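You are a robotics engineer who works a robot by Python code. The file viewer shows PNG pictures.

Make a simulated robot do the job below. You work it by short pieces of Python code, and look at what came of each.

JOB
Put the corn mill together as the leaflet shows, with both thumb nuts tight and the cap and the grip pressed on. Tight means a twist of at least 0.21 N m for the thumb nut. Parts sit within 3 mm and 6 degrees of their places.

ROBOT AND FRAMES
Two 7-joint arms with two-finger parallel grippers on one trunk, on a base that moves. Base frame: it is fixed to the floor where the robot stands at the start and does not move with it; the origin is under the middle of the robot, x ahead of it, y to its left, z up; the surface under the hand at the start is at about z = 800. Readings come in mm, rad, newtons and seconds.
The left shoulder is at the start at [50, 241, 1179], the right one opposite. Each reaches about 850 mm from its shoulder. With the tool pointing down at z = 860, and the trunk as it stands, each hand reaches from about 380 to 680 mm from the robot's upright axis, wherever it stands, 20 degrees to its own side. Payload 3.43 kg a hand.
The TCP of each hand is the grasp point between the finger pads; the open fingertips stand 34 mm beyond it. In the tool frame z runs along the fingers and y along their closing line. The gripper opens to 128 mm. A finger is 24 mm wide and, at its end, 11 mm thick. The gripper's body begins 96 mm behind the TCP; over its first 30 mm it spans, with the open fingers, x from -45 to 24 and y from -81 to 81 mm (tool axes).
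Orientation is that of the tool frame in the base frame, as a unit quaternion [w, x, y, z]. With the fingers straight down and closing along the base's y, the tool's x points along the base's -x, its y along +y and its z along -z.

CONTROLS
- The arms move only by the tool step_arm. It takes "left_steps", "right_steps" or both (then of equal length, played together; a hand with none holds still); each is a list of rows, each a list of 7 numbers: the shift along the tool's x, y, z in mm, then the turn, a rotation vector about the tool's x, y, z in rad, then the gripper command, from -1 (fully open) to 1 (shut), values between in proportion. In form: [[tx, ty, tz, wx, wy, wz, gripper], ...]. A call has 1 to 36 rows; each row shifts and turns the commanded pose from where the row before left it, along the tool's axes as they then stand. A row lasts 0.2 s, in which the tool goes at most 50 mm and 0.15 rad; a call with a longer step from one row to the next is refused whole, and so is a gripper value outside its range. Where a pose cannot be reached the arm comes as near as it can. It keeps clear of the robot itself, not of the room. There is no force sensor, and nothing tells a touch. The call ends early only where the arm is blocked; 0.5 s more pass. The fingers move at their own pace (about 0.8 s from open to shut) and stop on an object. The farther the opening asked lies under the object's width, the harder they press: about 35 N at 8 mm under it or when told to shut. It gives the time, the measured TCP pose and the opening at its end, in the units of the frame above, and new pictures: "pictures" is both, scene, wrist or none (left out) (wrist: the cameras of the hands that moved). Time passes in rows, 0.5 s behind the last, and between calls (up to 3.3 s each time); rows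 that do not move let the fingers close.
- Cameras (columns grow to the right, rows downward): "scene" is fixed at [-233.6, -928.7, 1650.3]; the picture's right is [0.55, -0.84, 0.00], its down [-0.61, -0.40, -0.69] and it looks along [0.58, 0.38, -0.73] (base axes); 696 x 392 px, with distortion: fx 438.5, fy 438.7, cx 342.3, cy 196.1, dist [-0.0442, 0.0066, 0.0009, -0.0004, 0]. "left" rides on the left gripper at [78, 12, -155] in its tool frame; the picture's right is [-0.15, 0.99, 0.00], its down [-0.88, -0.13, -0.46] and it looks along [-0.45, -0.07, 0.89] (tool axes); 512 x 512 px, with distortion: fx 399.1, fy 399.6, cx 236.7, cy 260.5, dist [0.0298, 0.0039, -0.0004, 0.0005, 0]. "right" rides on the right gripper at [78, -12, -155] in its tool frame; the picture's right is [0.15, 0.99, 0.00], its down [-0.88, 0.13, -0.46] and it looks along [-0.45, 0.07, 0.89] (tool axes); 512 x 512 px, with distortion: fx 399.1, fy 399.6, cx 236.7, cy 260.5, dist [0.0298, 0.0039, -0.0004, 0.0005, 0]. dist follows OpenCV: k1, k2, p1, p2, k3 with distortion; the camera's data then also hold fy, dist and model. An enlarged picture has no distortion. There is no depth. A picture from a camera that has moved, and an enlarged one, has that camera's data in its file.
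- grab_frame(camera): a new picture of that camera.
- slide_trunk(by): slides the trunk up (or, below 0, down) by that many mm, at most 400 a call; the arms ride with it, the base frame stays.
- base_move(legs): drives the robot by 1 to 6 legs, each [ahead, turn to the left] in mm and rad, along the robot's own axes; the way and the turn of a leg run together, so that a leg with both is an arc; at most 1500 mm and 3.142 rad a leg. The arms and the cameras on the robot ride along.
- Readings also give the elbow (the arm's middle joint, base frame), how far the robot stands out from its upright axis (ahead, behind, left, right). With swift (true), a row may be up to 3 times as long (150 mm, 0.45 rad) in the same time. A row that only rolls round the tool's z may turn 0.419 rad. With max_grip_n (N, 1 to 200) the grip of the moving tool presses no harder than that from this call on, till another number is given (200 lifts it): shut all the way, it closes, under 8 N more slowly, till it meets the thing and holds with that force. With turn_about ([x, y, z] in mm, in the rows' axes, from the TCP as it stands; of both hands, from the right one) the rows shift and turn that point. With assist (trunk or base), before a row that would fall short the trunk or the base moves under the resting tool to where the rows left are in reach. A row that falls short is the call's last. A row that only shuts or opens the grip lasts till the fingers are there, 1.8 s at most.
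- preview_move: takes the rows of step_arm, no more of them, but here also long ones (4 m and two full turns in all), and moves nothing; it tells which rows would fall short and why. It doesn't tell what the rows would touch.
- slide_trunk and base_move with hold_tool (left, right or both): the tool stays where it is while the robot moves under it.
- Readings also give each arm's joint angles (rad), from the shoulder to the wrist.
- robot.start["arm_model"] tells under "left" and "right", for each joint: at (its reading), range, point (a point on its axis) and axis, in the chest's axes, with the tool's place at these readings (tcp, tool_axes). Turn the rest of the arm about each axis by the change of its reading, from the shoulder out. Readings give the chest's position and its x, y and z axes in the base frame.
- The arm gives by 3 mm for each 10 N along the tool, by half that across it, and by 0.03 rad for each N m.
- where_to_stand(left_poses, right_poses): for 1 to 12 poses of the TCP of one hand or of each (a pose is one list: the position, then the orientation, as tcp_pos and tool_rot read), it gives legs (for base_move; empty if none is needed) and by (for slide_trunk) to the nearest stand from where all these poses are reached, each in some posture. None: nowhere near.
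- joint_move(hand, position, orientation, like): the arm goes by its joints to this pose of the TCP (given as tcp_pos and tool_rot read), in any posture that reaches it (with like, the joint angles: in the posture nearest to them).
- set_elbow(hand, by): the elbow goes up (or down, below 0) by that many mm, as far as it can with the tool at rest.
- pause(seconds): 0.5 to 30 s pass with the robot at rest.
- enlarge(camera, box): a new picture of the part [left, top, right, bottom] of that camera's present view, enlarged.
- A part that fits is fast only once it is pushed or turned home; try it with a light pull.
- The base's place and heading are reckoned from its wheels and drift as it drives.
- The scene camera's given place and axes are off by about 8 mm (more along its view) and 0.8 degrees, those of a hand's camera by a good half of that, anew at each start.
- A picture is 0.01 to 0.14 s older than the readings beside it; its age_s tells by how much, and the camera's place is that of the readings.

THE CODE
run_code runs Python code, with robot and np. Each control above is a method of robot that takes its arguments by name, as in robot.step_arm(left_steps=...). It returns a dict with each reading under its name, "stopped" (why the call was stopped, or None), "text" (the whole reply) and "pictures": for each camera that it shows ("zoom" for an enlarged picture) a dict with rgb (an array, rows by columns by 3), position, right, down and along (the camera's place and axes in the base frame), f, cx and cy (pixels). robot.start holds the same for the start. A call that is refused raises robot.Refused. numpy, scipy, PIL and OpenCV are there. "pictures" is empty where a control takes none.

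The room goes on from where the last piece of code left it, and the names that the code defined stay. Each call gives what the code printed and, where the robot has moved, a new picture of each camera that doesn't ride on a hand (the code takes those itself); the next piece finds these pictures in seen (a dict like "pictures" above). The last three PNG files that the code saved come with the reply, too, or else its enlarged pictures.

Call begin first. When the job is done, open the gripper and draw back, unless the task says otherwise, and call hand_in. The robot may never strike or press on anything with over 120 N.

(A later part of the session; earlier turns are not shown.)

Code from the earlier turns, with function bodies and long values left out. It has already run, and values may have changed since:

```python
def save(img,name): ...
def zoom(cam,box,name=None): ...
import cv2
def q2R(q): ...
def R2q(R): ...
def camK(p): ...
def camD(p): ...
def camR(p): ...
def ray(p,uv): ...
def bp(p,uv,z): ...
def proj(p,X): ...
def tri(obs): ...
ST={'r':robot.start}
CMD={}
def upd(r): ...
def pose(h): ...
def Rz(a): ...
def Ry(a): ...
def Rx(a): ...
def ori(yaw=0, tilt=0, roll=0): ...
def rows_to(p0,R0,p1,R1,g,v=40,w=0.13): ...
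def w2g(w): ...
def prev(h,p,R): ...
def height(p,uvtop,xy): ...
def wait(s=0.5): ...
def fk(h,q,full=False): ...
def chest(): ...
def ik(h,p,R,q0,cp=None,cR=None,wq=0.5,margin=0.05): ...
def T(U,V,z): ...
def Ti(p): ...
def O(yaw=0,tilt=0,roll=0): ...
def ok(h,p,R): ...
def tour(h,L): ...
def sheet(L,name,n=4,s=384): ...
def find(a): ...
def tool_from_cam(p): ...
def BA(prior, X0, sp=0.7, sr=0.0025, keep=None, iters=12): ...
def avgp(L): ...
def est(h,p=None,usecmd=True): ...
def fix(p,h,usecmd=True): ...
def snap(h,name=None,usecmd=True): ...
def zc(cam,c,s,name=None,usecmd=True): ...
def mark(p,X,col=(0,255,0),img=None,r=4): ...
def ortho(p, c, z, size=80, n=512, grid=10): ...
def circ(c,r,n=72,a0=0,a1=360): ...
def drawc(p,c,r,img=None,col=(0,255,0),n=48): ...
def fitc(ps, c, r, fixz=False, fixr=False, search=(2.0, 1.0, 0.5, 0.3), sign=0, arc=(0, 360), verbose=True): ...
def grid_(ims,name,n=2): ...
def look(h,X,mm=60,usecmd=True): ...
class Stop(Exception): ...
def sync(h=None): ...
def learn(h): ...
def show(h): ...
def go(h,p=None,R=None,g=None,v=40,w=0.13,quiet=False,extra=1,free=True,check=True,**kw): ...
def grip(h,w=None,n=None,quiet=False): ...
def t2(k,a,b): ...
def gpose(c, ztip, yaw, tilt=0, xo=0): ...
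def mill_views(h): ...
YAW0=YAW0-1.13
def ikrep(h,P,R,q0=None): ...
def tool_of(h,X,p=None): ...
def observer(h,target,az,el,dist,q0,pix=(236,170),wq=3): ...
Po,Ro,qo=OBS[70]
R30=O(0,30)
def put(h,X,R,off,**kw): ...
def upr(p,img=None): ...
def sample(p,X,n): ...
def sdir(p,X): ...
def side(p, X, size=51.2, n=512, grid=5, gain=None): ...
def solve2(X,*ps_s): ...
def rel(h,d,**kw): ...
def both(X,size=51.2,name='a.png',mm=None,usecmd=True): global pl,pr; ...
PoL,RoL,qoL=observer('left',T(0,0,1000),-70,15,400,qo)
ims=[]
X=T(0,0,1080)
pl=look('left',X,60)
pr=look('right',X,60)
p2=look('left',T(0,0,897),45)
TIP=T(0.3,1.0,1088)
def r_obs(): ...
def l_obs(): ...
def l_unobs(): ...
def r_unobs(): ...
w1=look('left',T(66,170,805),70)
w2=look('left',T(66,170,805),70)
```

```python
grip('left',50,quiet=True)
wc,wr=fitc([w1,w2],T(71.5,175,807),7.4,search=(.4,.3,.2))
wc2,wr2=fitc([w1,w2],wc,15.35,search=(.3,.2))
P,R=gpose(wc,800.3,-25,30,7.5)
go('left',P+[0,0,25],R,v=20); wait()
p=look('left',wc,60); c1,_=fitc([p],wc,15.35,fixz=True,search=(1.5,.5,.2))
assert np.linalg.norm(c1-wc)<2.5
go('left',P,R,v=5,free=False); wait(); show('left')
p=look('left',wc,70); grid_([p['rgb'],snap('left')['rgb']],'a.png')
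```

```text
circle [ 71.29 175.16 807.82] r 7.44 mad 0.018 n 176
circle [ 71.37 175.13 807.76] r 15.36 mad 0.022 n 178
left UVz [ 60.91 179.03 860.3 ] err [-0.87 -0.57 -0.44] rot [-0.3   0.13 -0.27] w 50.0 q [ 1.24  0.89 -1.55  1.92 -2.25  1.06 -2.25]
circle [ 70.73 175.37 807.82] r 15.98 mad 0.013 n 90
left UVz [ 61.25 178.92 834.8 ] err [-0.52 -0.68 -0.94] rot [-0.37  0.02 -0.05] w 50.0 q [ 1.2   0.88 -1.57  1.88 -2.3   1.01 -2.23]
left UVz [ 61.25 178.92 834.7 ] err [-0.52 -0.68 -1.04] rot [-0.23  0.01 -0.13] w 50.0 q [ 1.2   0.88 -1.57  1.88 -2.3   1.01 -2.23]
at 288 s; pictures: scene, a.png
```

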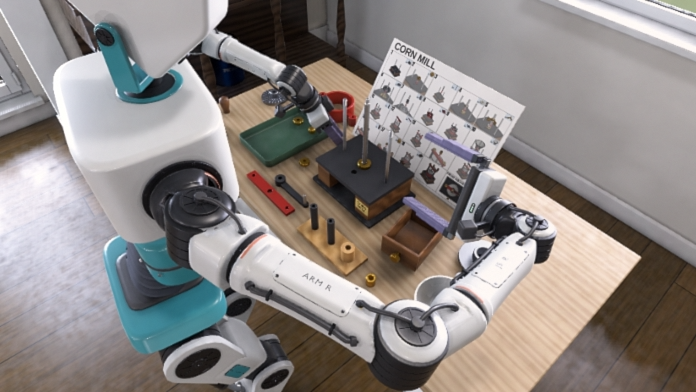

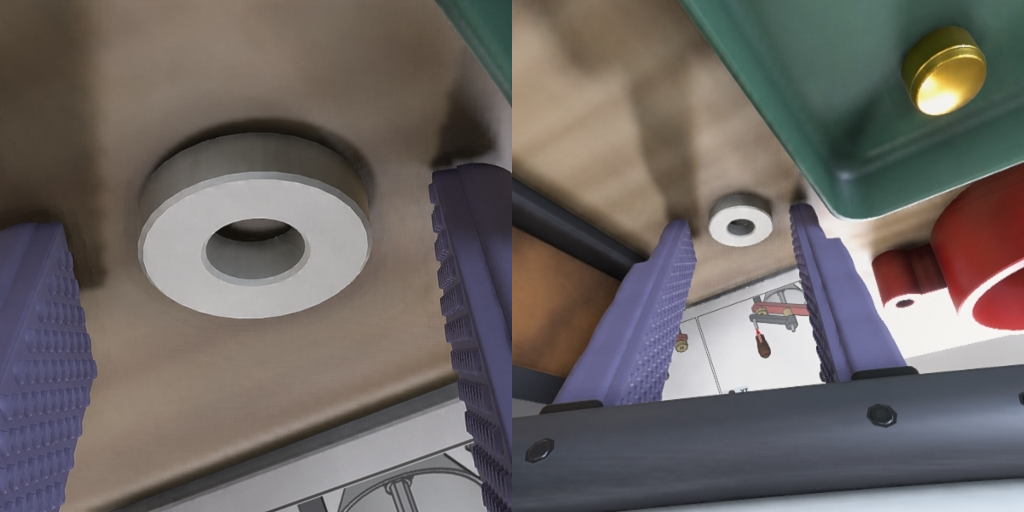

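```python
grip('left',n=25); wait(); assert 26<ST['r']['left_width']<34
pa=look('left',wc,60); c2,_=fitc([pa],wc,7.42,fixz=True,search=(1.5,.5,.2)); off=tool_of('left',c2,pa); print(off)
rel('left',[0,0,60],v=15); go('left',T(20,230,1000),O(-15,30),free=False); wait()
Pn,Rn=est('left'); pb=look('left',Pn+Rn@off,60); Pn,Rn=pb['tool']; c3,_=fitc([pb],Pn+Rn@off,7.42,fixz=True,search=(1,.4,.2)); print(tool_of('left',c3,pb))
put('left',T(-30,150,1130),R30,off); put('left',TIP+[0,0,30],R30,off); put('left',TIP+[0,0,13],R30,off,v=10); wait()
X=TIP+[0,0,3]; i=both(X,name=None); grid_([drawc(pa,c2,7.42),drawc(pb,c3,7.42)]+i,'a.png')
```

```text
left UVz [ 61.22 179.02 834.7 ] err [-0.55 -0.58 -1.04] rot [-0.23  0.01 -0.13] w 31.0 q [ 1.2   0.88 -1.57  1.88 -2.3   1.01 -2.23]
circle [ 70.73 174.73 807.82] r 7.45 mad 0.017 n 87
[ 4.32 -0.1  29.14]
left UVz [ 60.1  179.62 896.5 ] err [-1.67  0.02  0.76] rot [-0.23  0.01 -0.13] w 31.0 q [ 1.3   0.91 -1.51  1.96 -2.17  1.13 -2.27]
left UVz [  19.19  229.96 1000.1 ] err [-0.81 -0.04  0.1 ] rot [0.1  0.27 0.22] w 31.0 q [ 1.52  1.08 -1.42  2.2  -1.96  1.4  -2.12]
circle [ 30.09 226.95 972.81] r 7.44 mad 0.016 n 88
[ 4.31 -0.09 29.14]
left UVz [ -42.21  151.45 1157.3 ] err [-1.38  1.35 -0.1 ] rot [-0.18 -0.12 -0.06] w 31.0 q [ 1.99  0.67 -1.37  2.1  -1.58  1.8  -1.59]
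left UVz [  -9.49    1.15 1143.8 ] err [ 1.03  0.05 -1.6 ] rot [ 0.02  0.02 -0.01] w 31.0 q [ 2.01  0.2  -1.52  1.66 -1.65  1.7  -1.55]
left UVz [ -10.1     1.07 1127.6 ] err [ 0.43 -0.03 -0.8 ] rot [0.1  0.03 0.13] w 31.0 q [ 1.99  0.2  -1.53  1.69 -1.68  1.68 -1.52]
at 297 s; pictures: scene, a.png
```

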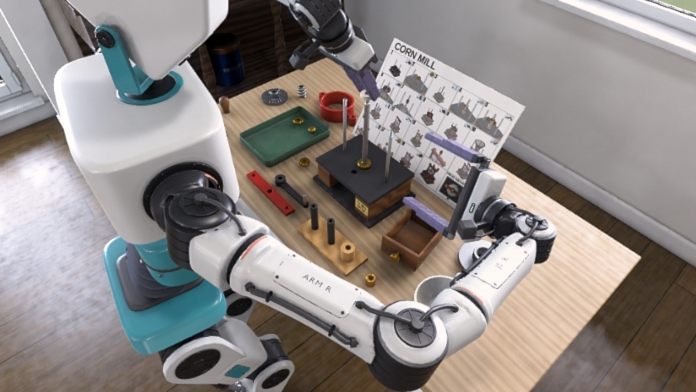

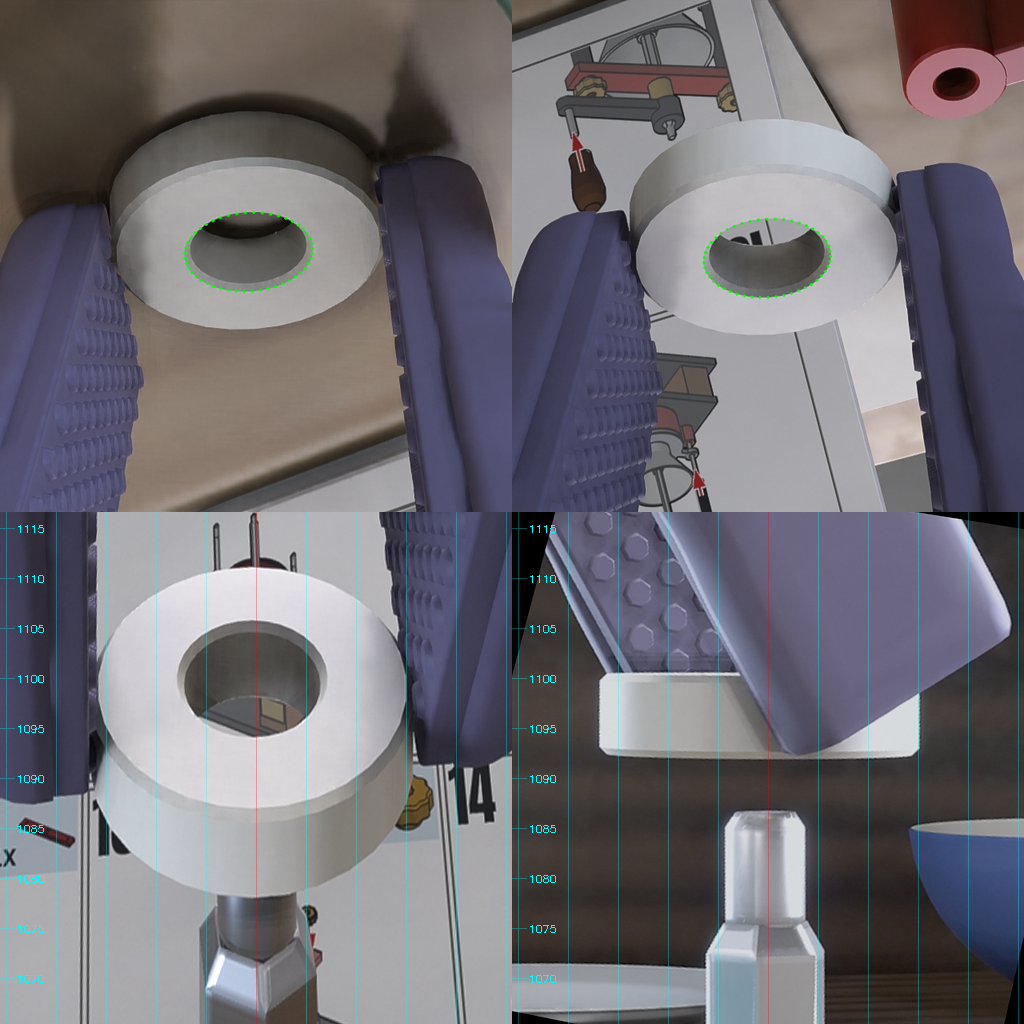

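```python
d=solve2(X,(pl,0.5),(pr,0.65)); rel('left',d+[0,0,-6],v=3); rel('left',[0,0,-30],v=4); 
rel('left',Rz(YAW0)@np.array([0,-.5,-80]),v=10); wait()
pr=look('right',T(0,0,1020),200); i1=[side(pr,T(0,0,1020),204.8,512,20),snap('left')['rgb']]
grid_(i1,'a.png')
```

```text
dUV [ 0.49 -0.55]
left UVz [ -10.04   -0.16 1121.8 ] err [-0.07 -0.71 -0.48] rot [0.23 0.05 0.03] w 31.0 q [ 1.98  0.2  -1.54  1.69 -1.68  1.67 -1.52]
left UVz [ -10.61   -0.02 1093.1 ] err [-0.64 -0.57  0.82] rot [0.23 0.05 0.03] w 31.0 q [ 1.94  0.2  -1.58  1.73 -1.73  1.64 -1.48]
left UVz [ -10.1    -1.75 1013.4 ] err [-0.12 -1.79  1.12] rot [0.12 0.03 0.  ] w 31.0 q [ 1.81  0.19 -1.7   1.8  -1.87  1.54 -1.37]
at 303 s; pictures: scene, a.png
```

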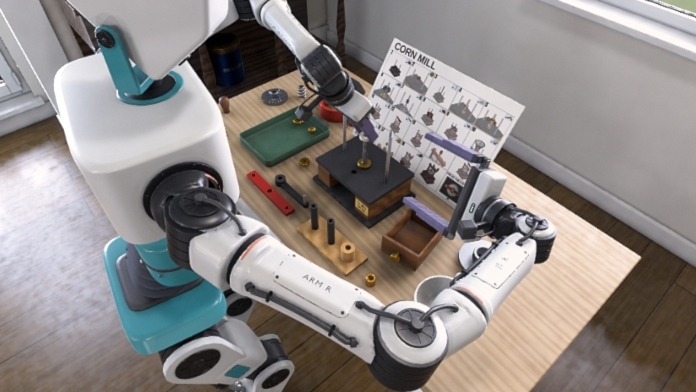

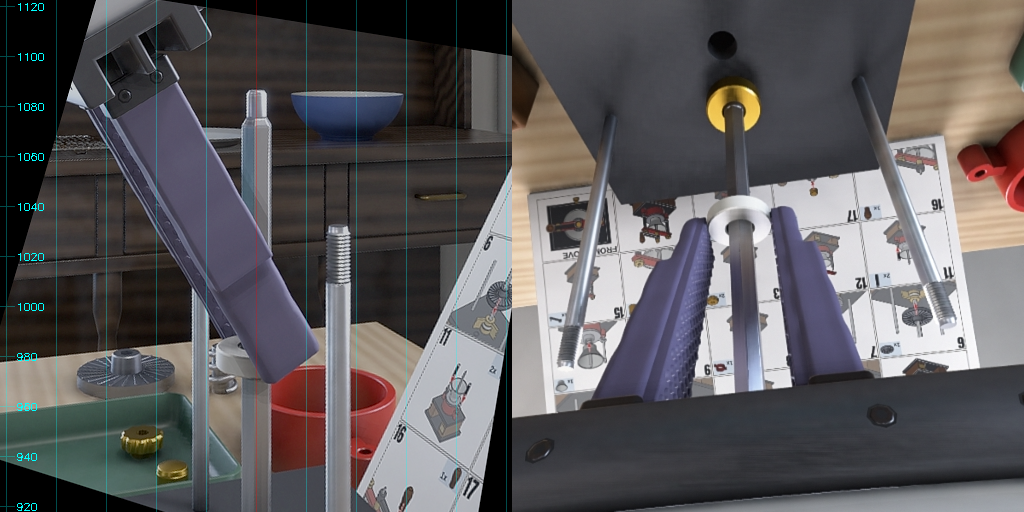

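```python
rel('left',Rz(YAW0)@np.array([0,-.2,-72]),v=10); rel('left',[0,0,-8.5],v=3); wait()
X=T(0,0,900); i1=both(X,name=None)
grip('left',55); go('left',CMD['left'][0]+Rz(YAW0)@np.array([-35,0,45.]),v=15); wait()
i2=both(X,name=None); grid_(i1+i2,'a.png')
```

```text
left UVz [-10.56  -1.57 939.5 ] err [-0.59 -1.42 -0.78] rot [0.23 0.05 0.03] w 31.0 q [ 1.7   0.18 -1.81  1.8  -2.01  1.46 -1.3 ]
left UVz [-12.1   -0.98 932.6 ] err [-2.12 -0.83  0.82] rot [0.12 0.03 0.  ] w 31.0 q [ 1.68  0.17 -1.82  1.79 -2.03  1.45 -1.29]
left UVz [-12.32  -0.94 932.7 ] err [-2.34 -0.79  0.92] rot [0.23 0.05 0.03] w 54.7 q [ 1.68  0.17 -1.82  1.79 -2.03  1.45 -1.29]
left UVz [-44.53  -1.01 976.4 ] err [ 0.44 -0.86 -0.38] rot [0.23 0.05 0.03] w 54.7 q [ 1.76  0.17 -1.74  1.9  -1.93  1.55 -1.23]
at 309 s; pictures: scene, a.png
```

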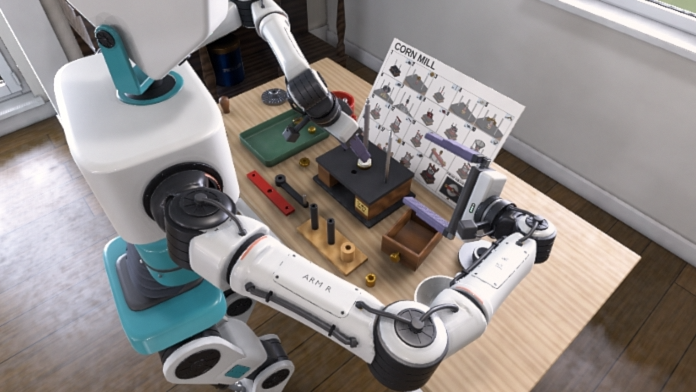

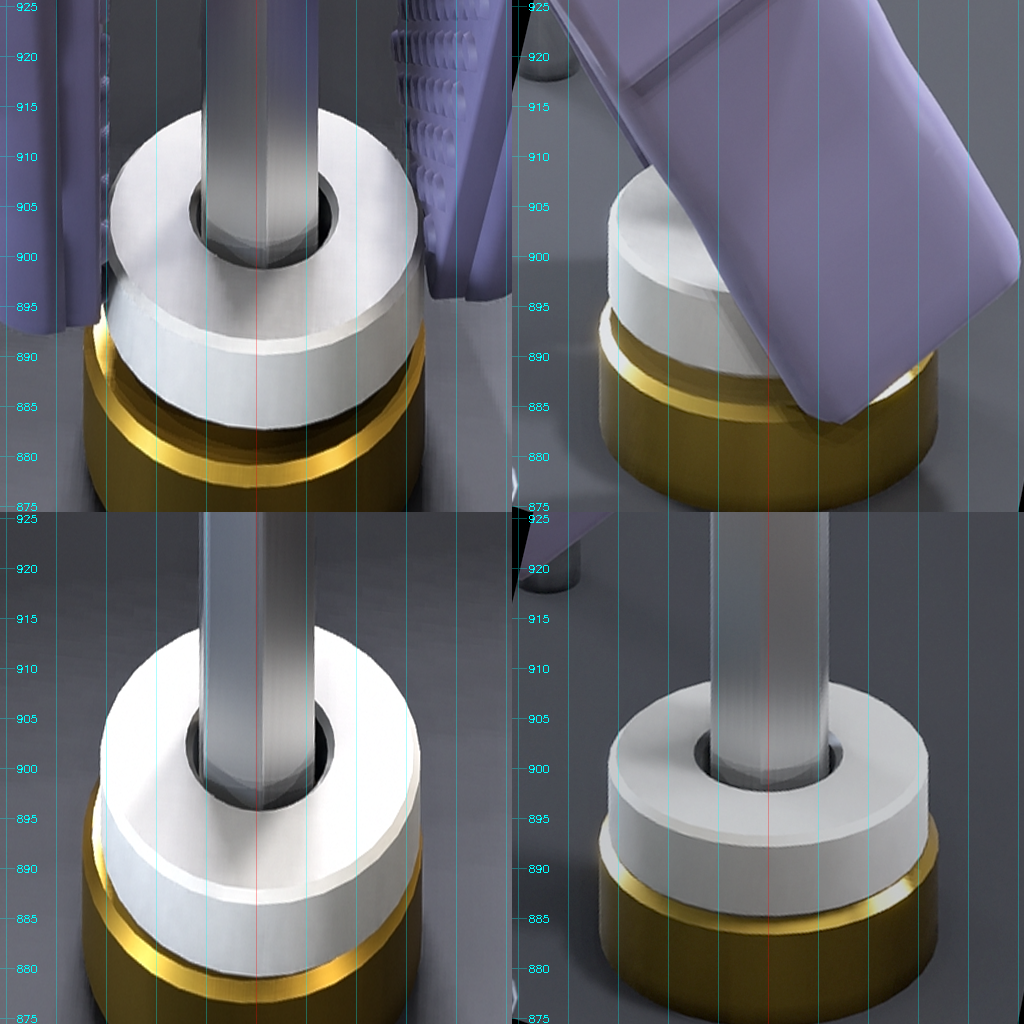

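```python
go('left',T(-80,0,1130),R30); go('left',T(-90,300,1100),O(0,10),g=-1)
go('left',T(-160,470,940),O(10,0)); wait(); k1=look('left',T(-182,475,820),120)
go('left',T(-190,440,880),O(20,15)); wait(); k2=look('left',T(-182,475,820),120)
grid_([k1['rgb'],k2['rgb'],ortho(k1,(-182,475),824,102.4),ortho(k2,(-182,475),824,102.4)],'a.png')
```

```text
left UVz [ -81.57   -1.68 1131.2 ] err [-1.57 -1.68  1.2 ] rot [ 0.02  0.02 -0.01] w 54.7 q [ 2.04  0.16 -1.48  1.86 -1.58  1.74 -1.32]
left UVz [ -91.89  299.85 1101.5 ] err [-1.89 -0.15  1.5 ] rot [-0.18 -0.11  0.24] w 128.3 q [ 1.92  1.2  -1.37  2.2  -1.32  1.84 -1.94]
left UVz [-161.29  469.72  939.7 ] err [-1.29 -0.28 -0.3 ] rot [ 0.14 -0.09 -0.12] w 128.3 q [ 1.59  1.86 -1.59  2.27 -1.58  1.58 -2.41]
Traceback (most recent call last):
  File "code62", line 3, in <module>
    go('left',T(-190,440,880),O(20,15)); wait(); k2=look('left',T(-182,475,820),120)
    ~~^^^^^^^^^^^^^^^^^^^^^^^^^^^^^^^^^
  File "code25", line 18, in go
    if not t.startswith('every row'): raise Stop('not moved: '+t)
                                      ^^^^^^^^^^^^^^^^^^^^^^^^^^^
Stop: not moved: left hand would fall short: row 3 (row 3: joint 4 at its end (1 is at the shoulder); short by 19.0 mm and 0.087 rad; the last pose is in reach with the trunk moved by 50.0 mm; with assist the robot looks for a place from which the rows are in reach)
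at 315 s; pictures: scene, 747_zoom.png
```

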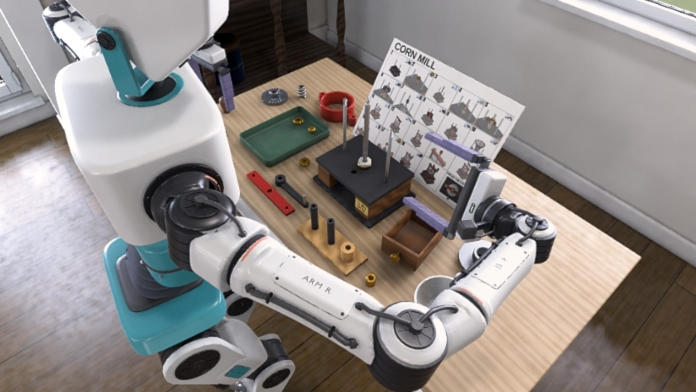

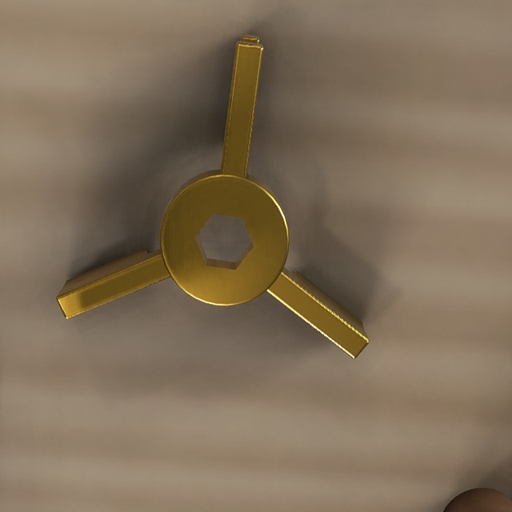

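```python
go('left',T(-190,485,900),O(-5,15)); wait(); k2=look('left',T(-182,475,820),110)
c0=bp(k1,(225,240),823)
kc,kr=fitc([k1,k2],c0,14,search=(2,1,.5,.3))
grid_([drawc(k1,kc,kr),drawc(k2,kc,kr),ortho(k1,Ti(kc)[:2],kc[2],102.4),ortho(k2,Ti(kc)[:2],kc[2],25.6,512,5)],'a.png')
```

```text
left UVz [-190.7   483.42  900.6 ] err [-0.7  -1.58  0.6 ] rot [0.04 0.03 0.03] w 128.3 q [ 1.65  2.22 -1.84  2.44 -1.84  1.23 -2.82]
circle [-185.29  466.96  823.48] r 14.58 mad 0.057 n 167
at 317 s; pictures: scene, a.png
```

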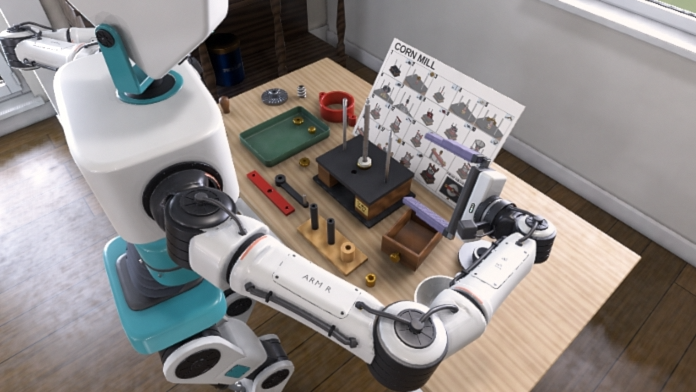

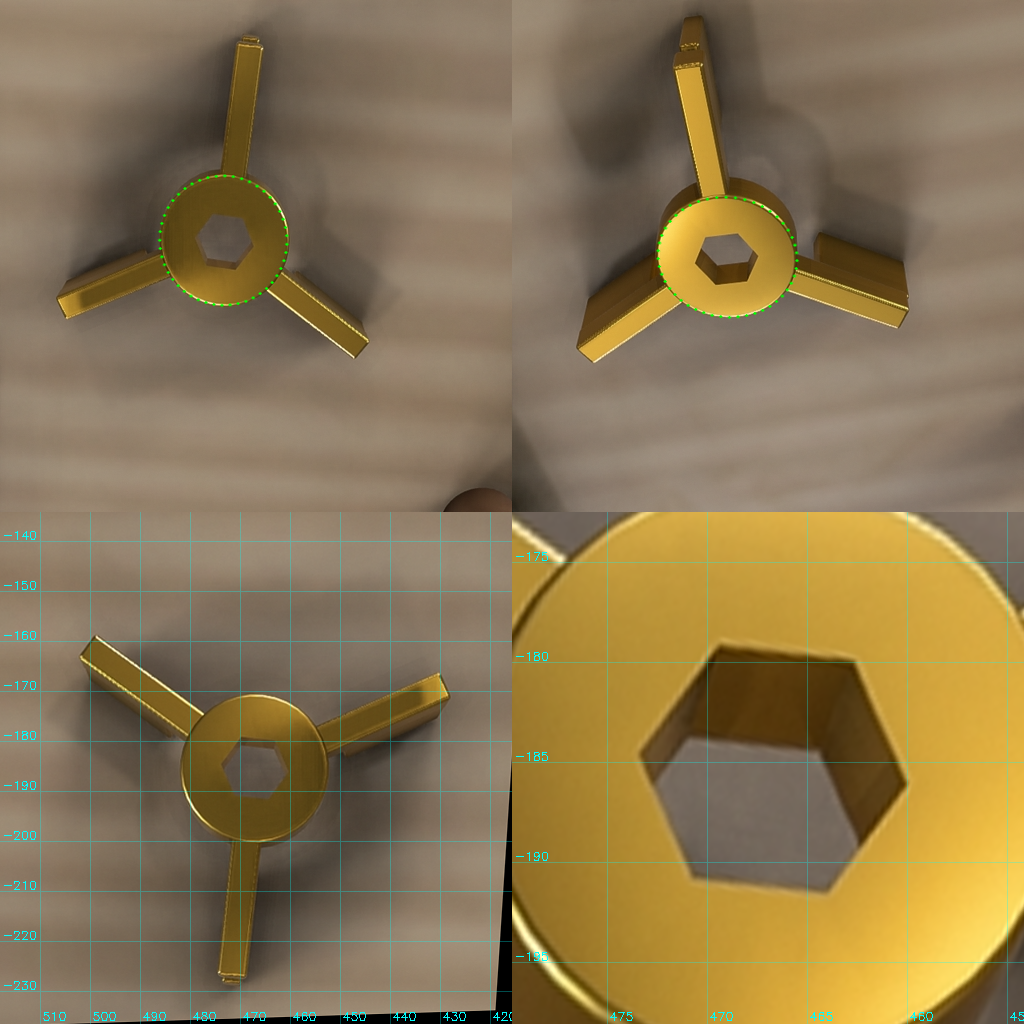

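```python
ky=-6.4; fw=Rz(YAW0+ky)@np.array([1.,0,0])
P,R=gpose(kc-29*fw,809,ky,15,0)
go('left',P+[0,0,25],R,g=w2g(26),v=15); wait()
p=look('left',kc,70); c1,_=fitc([p],kc,14.58,fixz=True,search=(1.5,.5,.3)); assert np.linalg.norm(c1-kc)<2.5
go('left',P,R,v=8); wait(); pa=snap('left')
grip('left',n=35); wait(); assert 2<ST['r']['left_width']<8
p=look('left',kc,70); c2,_=fitc([p],kc,14.58,fixz=True,search=(2,.8,.3)); off=tool_of('left',c2,p); print(off)
rel('left',[0,0,60],v=15); wait()
Pn,Rn=est('left'); pb=look('left',Pn+Rn@off,70); Pn,Rn=pb['tool']; c3,_=fitc([pb],Pn+Rn@off,14.58,fixz=True,search=(1,.4,.2)); print(tool_of('left',c3,pb))
grid_([pa['rgb'],drawc(p,c2,14.58),drawc(pb,c3,14.58),ortho(pb,Ti(c3)[:2],c3[2],25.6,512,5)],'a.png')
```

```text
left UVz [-222.85  469.81  870.3 ] err [ 0.   -1.36  0.35] rot [-0.01 -0.    0.01] w 85.8 q [ 1.53  2.31 -1.93  2.52 -1.96  1.08 -2.83]
circle [-185.55  466.77  823.48] r 14.40 mad 0.035 n 85
left UVz [-223.4   471.63  845.2 ] err [-0.54  0.46  0.25] rot [-0.01 -0.    0.01] w 25.7 q [ 1.49  2.24 -2.06  2.46 -2.09  0.95 -2.76]
left UVz [-223.62  471.67  845.3 ] err [-0.68  0.43  0.31] rot [-0.01 -0.    0.01] w 5.3 q [ 1.49  2.24 -2.06  2.46 -2.09  0.95 -2.76]
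circle [-185.23  467.49  823.48] r 14.41 mad 0.105 n 83
[-31.57  -0.03  30.99]
Traceback (most recent call last):
  File "code64", line 8, in <module>
    rel('left',[0,0,60],v=15); wait()
    ~~~^^^^^^^^^^^^^^^^^^^^^^
  File "code45", line 3, in rel
    return go(h,CMD[h][0]+np.array(d,float),**kw)
  File "code25", line 18, in go
    if not t.startswith('every row'): raise Stop('not moved: '+t)
                                      ^^^^^^^^^^^^^^^^^^^^^^^^^^^
Stop: not moved: left hand would fall short: row 3, 4 (row 3: joint 4 at its end (1 is at the shoulder); short by 7.0 mm and 0.0 rad; the last pose is in reach with the trunk moved by -150.0 mm; with assist the robot looks for a place from which the rows are in reach)
at 323 s; pictures: scene, 760_zoom.png, 768_zoom.png
```

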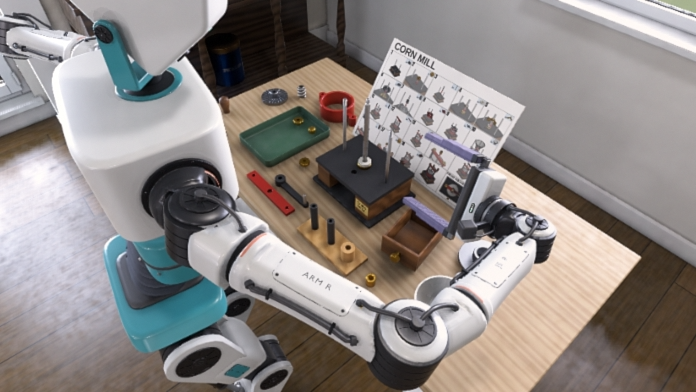

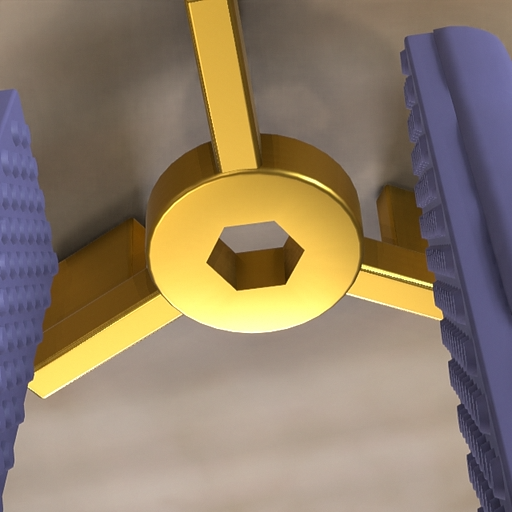

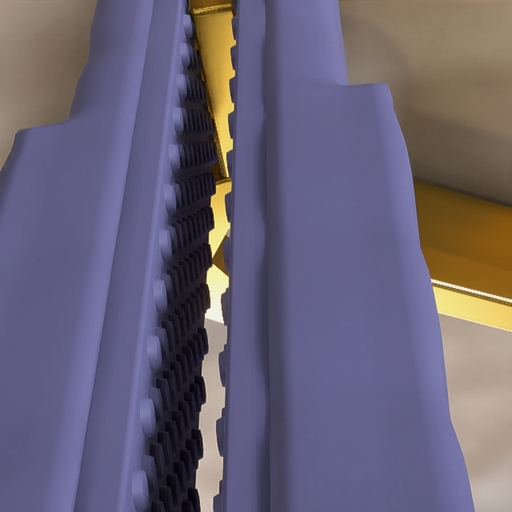

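```python
off=np.array([-31.5,0,31.0])
rel('left',[0,0,22],v=10); go('left',T(-170,450,930),free=False,v=25); go('left',T(-80,330,1050),O(-15,15),free=False)
Rk=O(-29,15)
put('left',T(-10,150,1150),Rk,off); put('left',TIP+[0,0,45],Rk,off); put('left',TIP+[0,0,14],Rk,off,v=10); wait()
X=TIP+[0,0,-5]; i=both(X,name=None); 
grid_(i+[ortho(pl,(0,0),1074,25.6,512,5),side(look('right',X,150),X,128)],'a.png')
```

```text
left UVz [-223.04  471.84  867.9 ] err [-0.1   0.6   0.91] rot [ 0.1   0.23 -0.09] w 5.3 q [ 1.46  2.28 -1.92  2.5  -1.97  1.02 -2.8 ]
left UVz [-170.42  449.91  929.4 ] err [-0.42 -0.09 -0.6 ] rot [-0.13  0.1  -0.01] w 5.3 q [ 1.54  2.08 -1.65  2.49 -1.76  1.26 -2.67]
left UVz [ -81.14  329.01 1050.5 ] err [-1.14 -0.99  0.5 ] rot [-0.08 -0.03  0.17] w 5.3 q [ 1.7   1.41 -1.31  2.3  -1.48  1.66 -2.35]
left UVz [ -43.75  168.93 1171.3 ] err [-0.12  0.29 -0.49] rot [ 0.07 -0.08 -0.14] w 5.3 q [ 1.92  0.75 -1.26  1.88 -1.33  1.82 -2.29]
left UVz [ -32.37   20.23 1153.7 ] err [ 0.96  0.59 -1.09] rot [-0.03  0.16 -0.06] w 5.3 q [ 1.92  0.31 -1.35  1.6  -1.44  1.73 -2.17]
left UVz [ -32.1    19.68 1123.8 ] err [1.23 0.04 0.01] rot [-0.    0.15 -0.27] w 5.3 q [ 1.87  0.33 -1.38  1.66 -1.48  1.68 -2.14]
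at 332 s; pictures: scene, a.png
```

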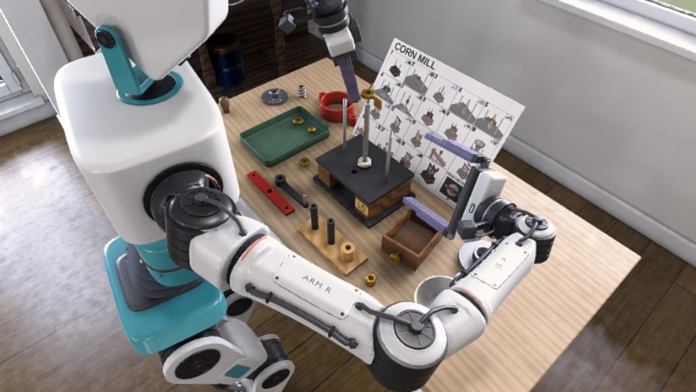

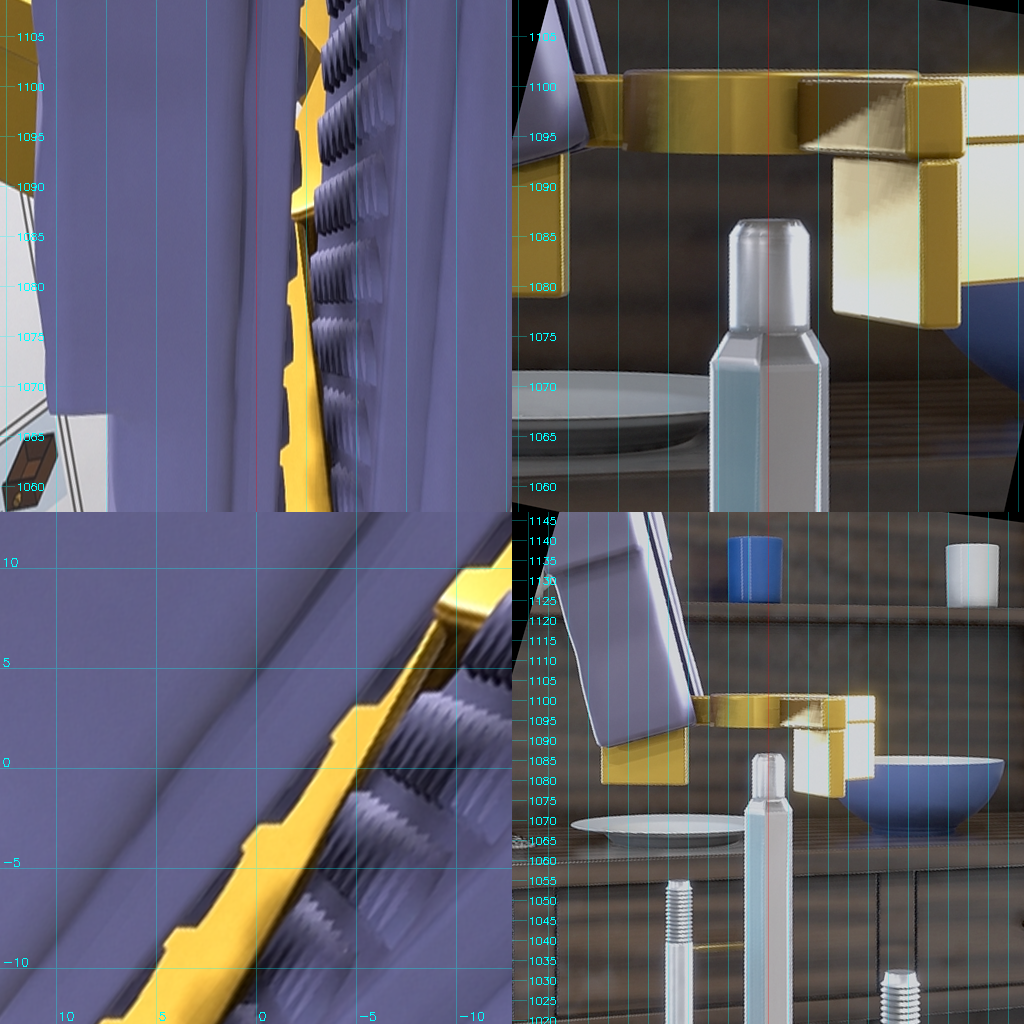

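```python
Xl=T(0.4,0.5,980); p=look('left',Xl,60); im0=side(p,Xl)
Pn,Rn=p['tool']; hub=Pn+Rn@off; print('hub',Ti(hub),'s of hub',(hub-Xl)@sdir(p,Xl))
grid_([im0,snap('left')['rgb']],'a.png')
```

```text
hub [   0.62    0.85 1102.08] s of hub -0.41199178754240806
at 332 s; pictures: a.png
```

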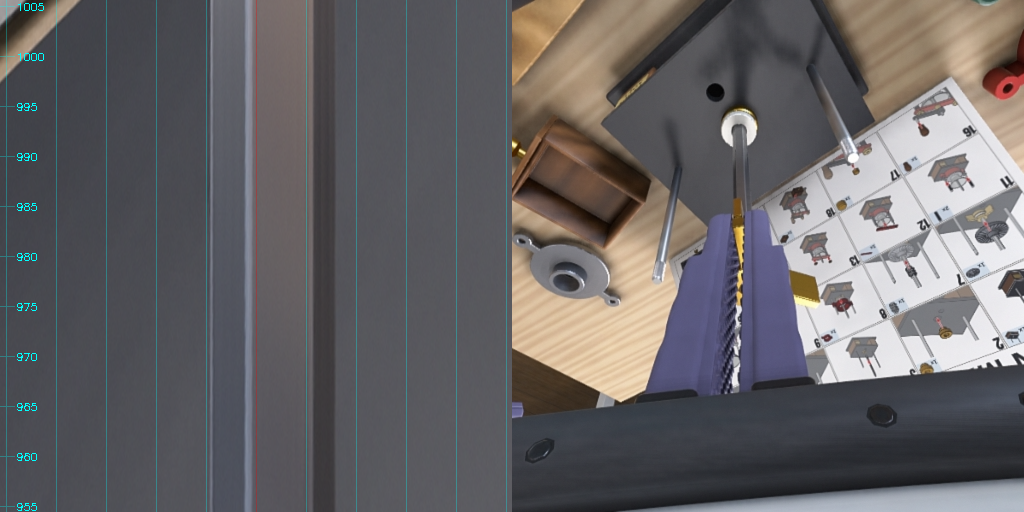

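```python
pa=look('left',T(0.4,0.5,915),60); pb=look('left',T(0.4,0.5,1005),50)
ps=zc('scene',proj(seen['scene'],T(0,0,1088))+np.array([0,0]),80)
sc=seen['scene']; print(proj(sc,TIP))
ps=zc('scene',(368,100),70)
grid_([side(pa,T(0.4,0.5,915),25.6),side(pb,T(0.4,0.5,1005),25.6)],'a.png'); save(ps['rgb'],'b.png')
```

```text
[372.06 101.45]
at 332 s; pictures: a.png, b.png
```

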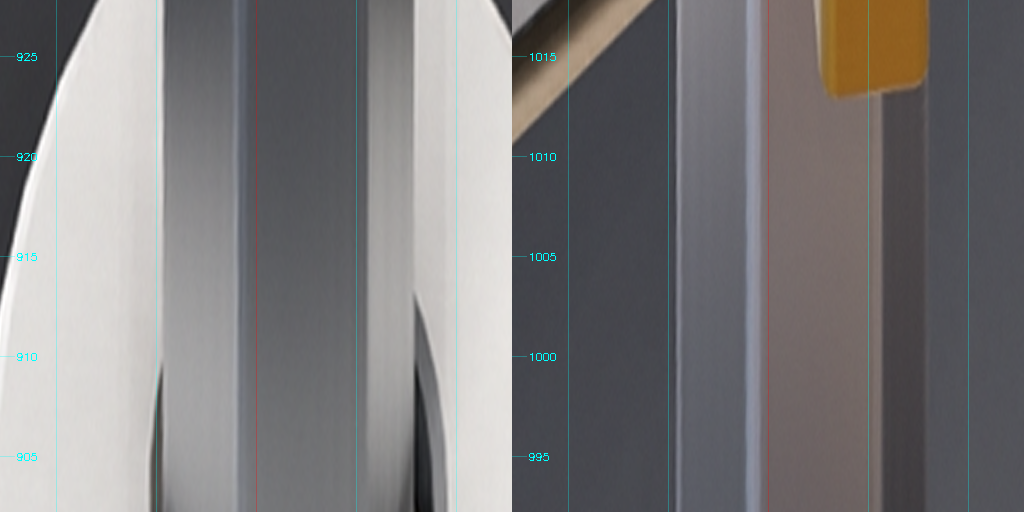

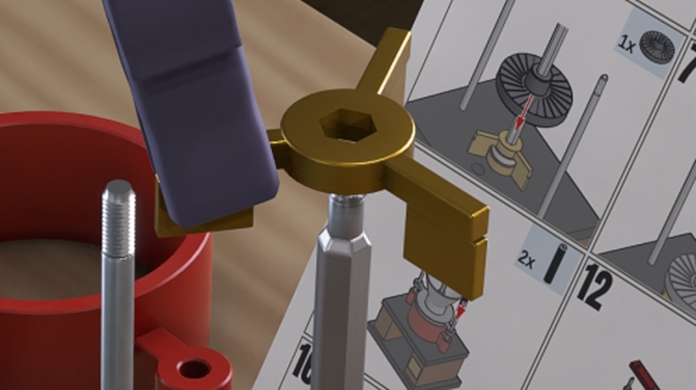

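```python
d=solve2(X,(pb,1.3),(pr,-0.2)); Rk=O(-30.5,15)
Pn,Rn=CMD['left']; put('left',Pn+Rn@off+d+[0,0,-5],Rk,off,v=3,free=False)
rel('left',[0,0,-12],v=3); rel('left',[0,0,-14],v=2); wait(); show('left')
pr=look('right',X,80); ps=zc('scene',(368,106),70)
grid_([side(pr,X+[0,0,-10],64),cv2.resize(ps['rgb'][:,150:540],(512,512))],'a.png')
```

```text
dUV [-0.63 -1.14]
left UVz [ -32.89   20.59 1119.5 ] err [0.4  1.24 0.72] rot [-0.03  0.11  0.46] w 5.3 q [ 1.88  0.33 -1.4   1.67 -1.47  1.66 -2.15]
left UVz [ -33.46   19.69 1109.  ] err [-0.16  0.34  2.22] rot [-0.03  0.11  0.46] w 5.3 q [ 1.86  0.34 -1.42  1.69 -1.48  1.64 -2.14]
left UVz [ -32.08   18.54 1094.2 ] err [ 1.22 -0.81  1.42] rot [-0.03  0.11  0.46] w 5.3 q [ 1.84  0.35 -1.43  1.71 -1.51  1.62 -2.13]
left UVz [ -32.17   18.51 1094.2 ] err [ 1.13 -0.84  1.42] rot [0.1  0.21 0.46] w 5.3 q [ 1.84  0.35 -1.43  1.71 -1.51  1.62 -2.13]
at 336 s; pictures: scene, a.png
```

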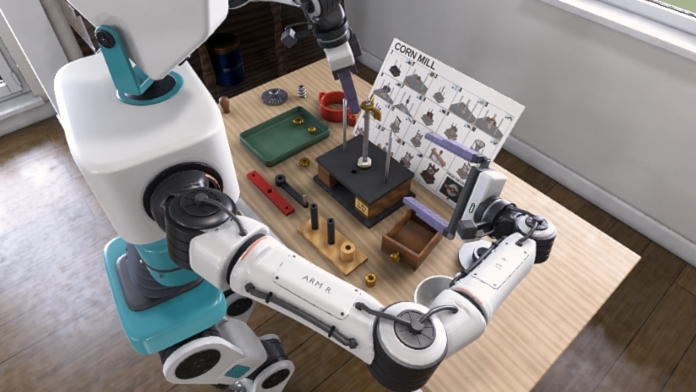

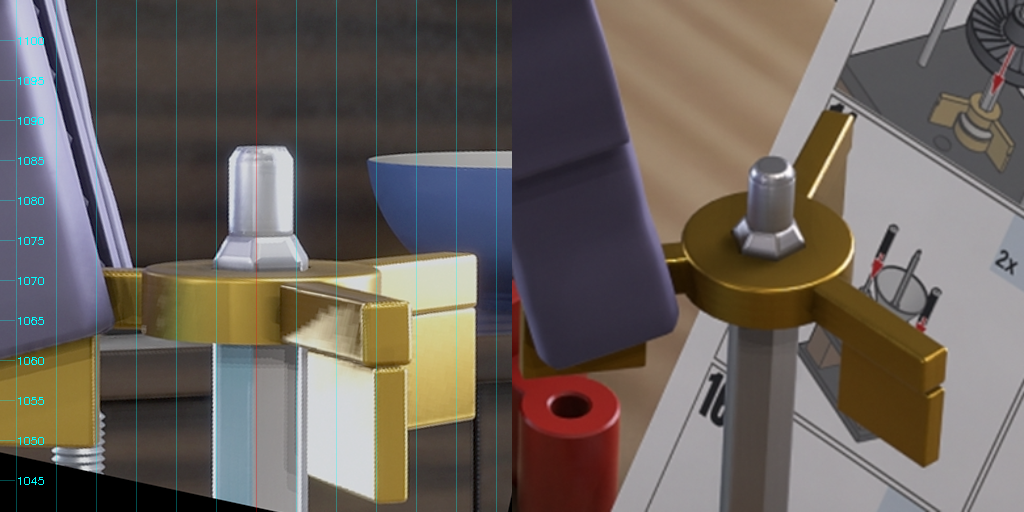

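```python
go('left',np.r_[CMD['left'][0][:2],975],free=False,v=8); wait()
pr=look('right',T(0,30,1000),220); grid_([side(pr,T(0,30,1000),204.8,512,20),snap('left')['rgb']],'a.png')
```

```text
left UVz [-32.72  19.29 975.6 ] err [ 0.58 -0.06  0.6 ] rot [-0.03  0.11  0.46] w 5.3 q [ 1.65  0.38 -1.58  1.82 -1.72  1.45 -2.06]
at 340 s; pictures: scene, a.png
```

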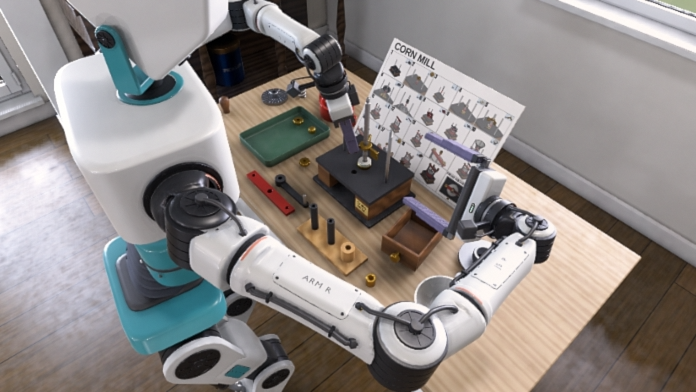

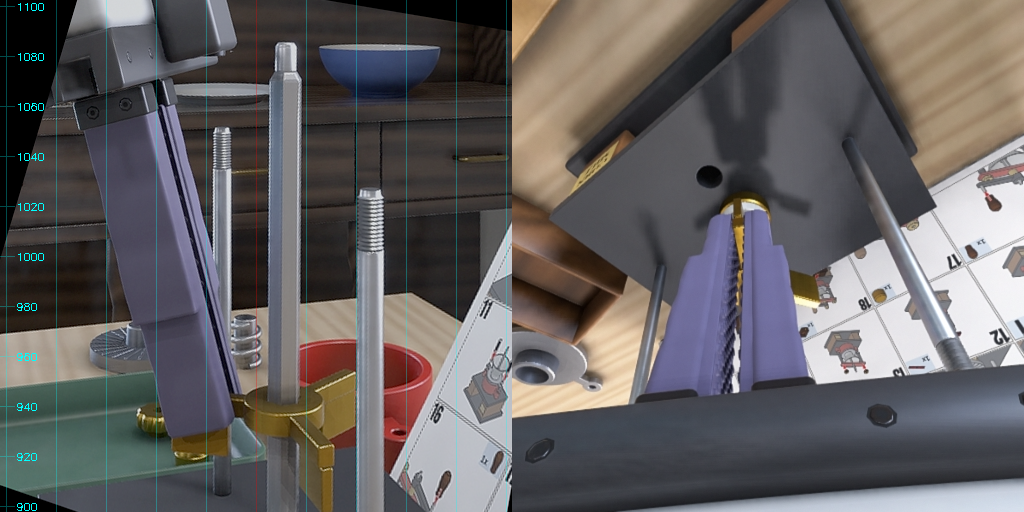

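```python
rel('left',[0,0,-17],v=4); grip('left',20); wait()
rel('left',Rz(YAW0-30)@np.array([-25,0,60.]),v=15,free=True); wait()
X=T(0,0,900); i=both(X,102.4,name=None); grid_(i,'a.png')
```

```text
left UVz [-31.67  20.33 958.5 ] err [1.63 0.98 0.5 ] rot [-0.03  0.11  0.46] w 5.3 q [ 1.62  0.38 -1.6   1.82 -1.76  1.43 -2.05]
left UVz [-31.74  20.21 958.5 ] err [1.56 0.85 0.5 ] rot [-0.03  0.11  0.46] w 20.2 q [ 1.62  0.38 -1.6   1.82 -1.76  1.43 -2.05]
left UVz [ -54.33   31.65 1019.3 ] err [ 0.62 -0.2   1.3 ] rot [-0.14  0.12  0.44] w 20.2 q [ 1.72  0.41 -1.51  1.9  -1.64  1.53 -2.02]
at 345 s; pictures: scene, a.png
```

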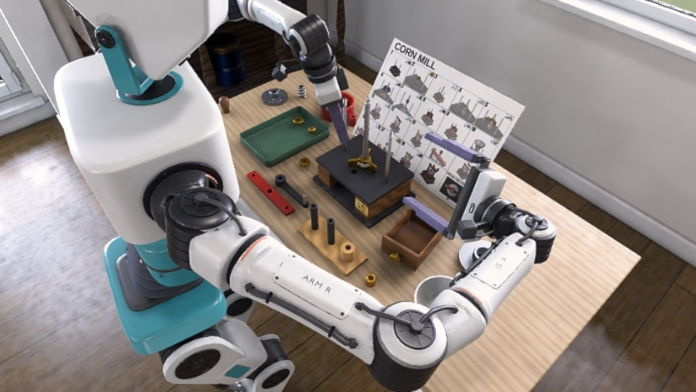

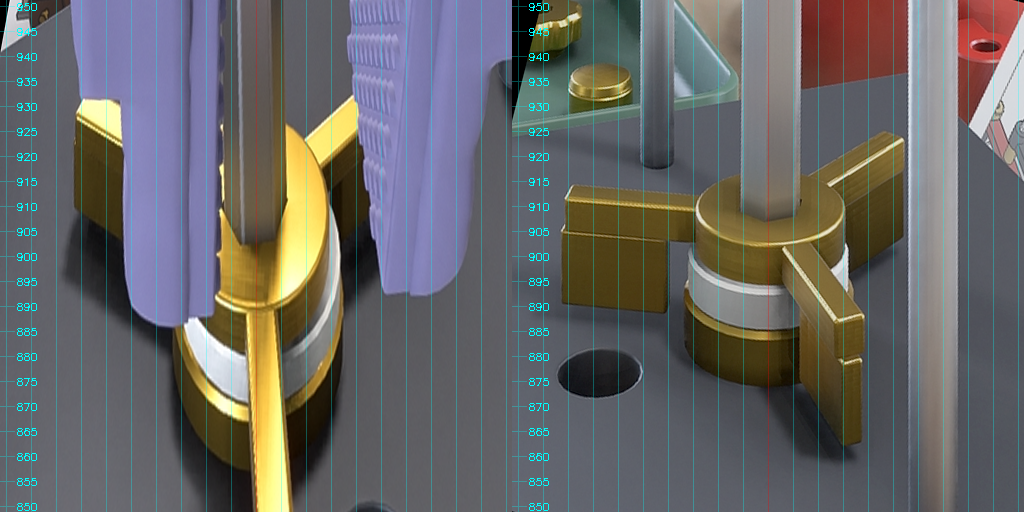

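```python
go('left',T(-80,45,1140),v=25); go('left',T(-60,330,1100),O(0,10),g=-1)
go('left',T(70,480,940),O(10,0)); wait(); u1=look('left',T(55,497,820),120); v1=look('left',T(135,448,830),60)
go('left',T(30,470,910),O(0,25)); wait(); u2=look('left',T(55,497,820),120); v2=look('left',T(135,448,830),60)
grid_([u1['rgb'],u2['rgb'],v1['rgb'],v2['rgb']],'a.png')
```

```text
left UVz [ -79.2    45.86 1141.  ] err [0.8  0.86 1.  ] rot [-0.01  0.09  0.39] w 20.2 q [ 1.93  0.41 -1.34  1.84 -1.38  1.71 -2.04]
left UVz [ -59.29  331.32 1101.  ] err [0.71 1.32 1.  ] rot [0.04 0.15 0.03] w 127.8 q [ 1.83  1.23 -1.32  2.08 -1.39  1.87 -2.11]
left UVz [ 70.16 481.04 941.  ] err [0.16 1.04 1.  ] rot [ 0.06  0.25 -0.01] w 127.8 q [ 1.53  1.16 -1.52  1.31 -1.59  1.58 -2.66]
left UVz [ 29.36 470.19 911.  ] err [-0.64  0.19  1.  ] rot [ 0.15  0.15 -0.16] w 127.8 q [ 1.38  1.56 -1.56  1.94 -1.9   1.04 -2.52]
at 352 s; pictures: scene, a.png
```

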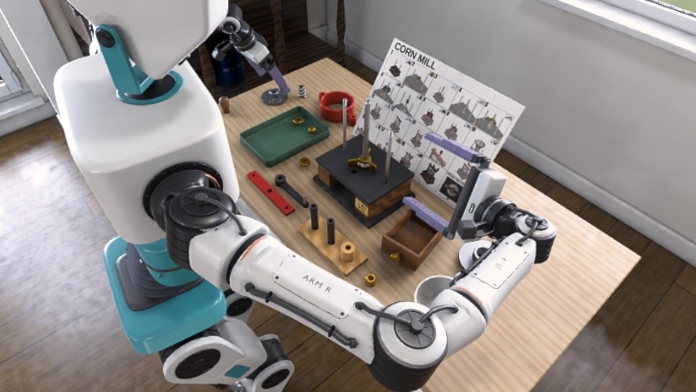

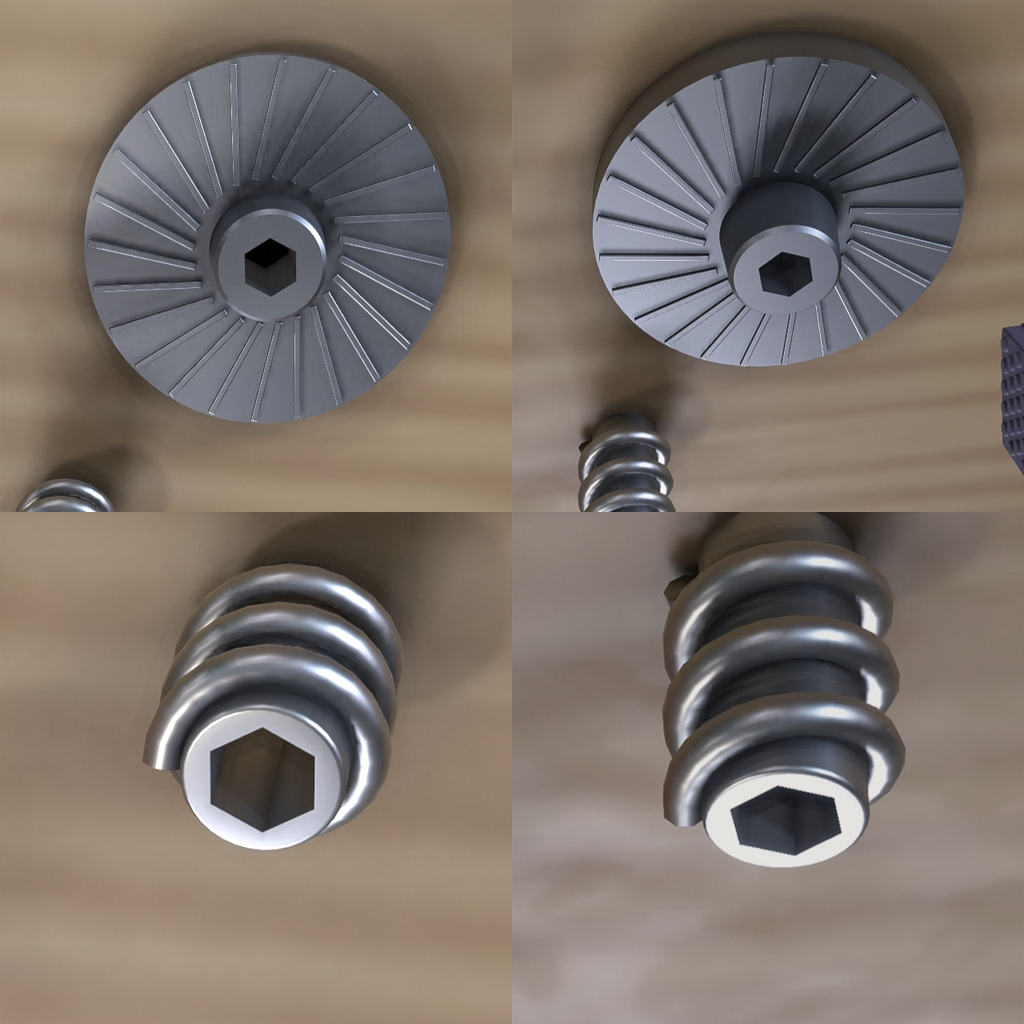

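```python
def hexang(p,pts,z):
    W=np.array([Ti(bp(p,uv,z))[:2] for uv in pts]); c=W.mean(0); a=np.arctan2(*(W-c).T[::-1]); m=np.degrees(np.angle(np.exp(6j*a).mean())/6)
    print('hex c',c,'R %.2f'%np.linalg.norm(W-c,axis=1).mean(),'corner angle %.1f'%m); return m
uc,e=tri([(u1,(270.5,267)),(u2,(786.5-512,273.5))]); print(Ti(uc),e)
uc,ur=fitc([u1,u2],uc,11.7,search=(.5,.3))
c,r_=fitc([u1,u2],uc-[0,0,17],43,search=(3,1.5,.5,.3))
hexang(u1,[(270,238),(296,252),(296,282),(271,297),(245,283),(245,253)],uc[2])
hexang(u2,[(271,251),(299,258),(302,282),(278,296),(250,288),(247,265)],uc[2])
vc,e=tri([(v1,(262,779-512)),(v2,(786-512,821-512))]); print(Ti(vc),e)
vc,vr=fitc([v1,v2],vc,9,search=(.5,.3))
hexang(v1,[(263,215),(314,242),(313,295),(262,320),(211,292),(211,240)],vc[2])
grid_([drawc(u2,uc,ur,drawc(u2,c,r_)),side(u2,uc-[0,0,10],102.4)],'a.png')
```

```text
[ 56.02 500.32 826.42] [0.2919993214510449, 0.29199932145102436]
circle [ 56.06 500.14 826.52] r 11.92 mad 0.060 n 145
circle [ 55.99 500.05 811.13] r 44.03 mad 0.030 n 170
hex c [ 56.15 500.03] R 6.78 corner angle 3.6
hex c [ 55.97 500.61] R 6.88 corner angle 1.2
[130.79 450.17 840.68] [0.1695471717620924, 0.16954717176216752]
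circle [131.04 450.09 840.43] r 9.00 mad 0.058 n 178
hex c [130.99 450.01] R 6.72 corner angle -0.7
at 352 s; pictures: a.png
```

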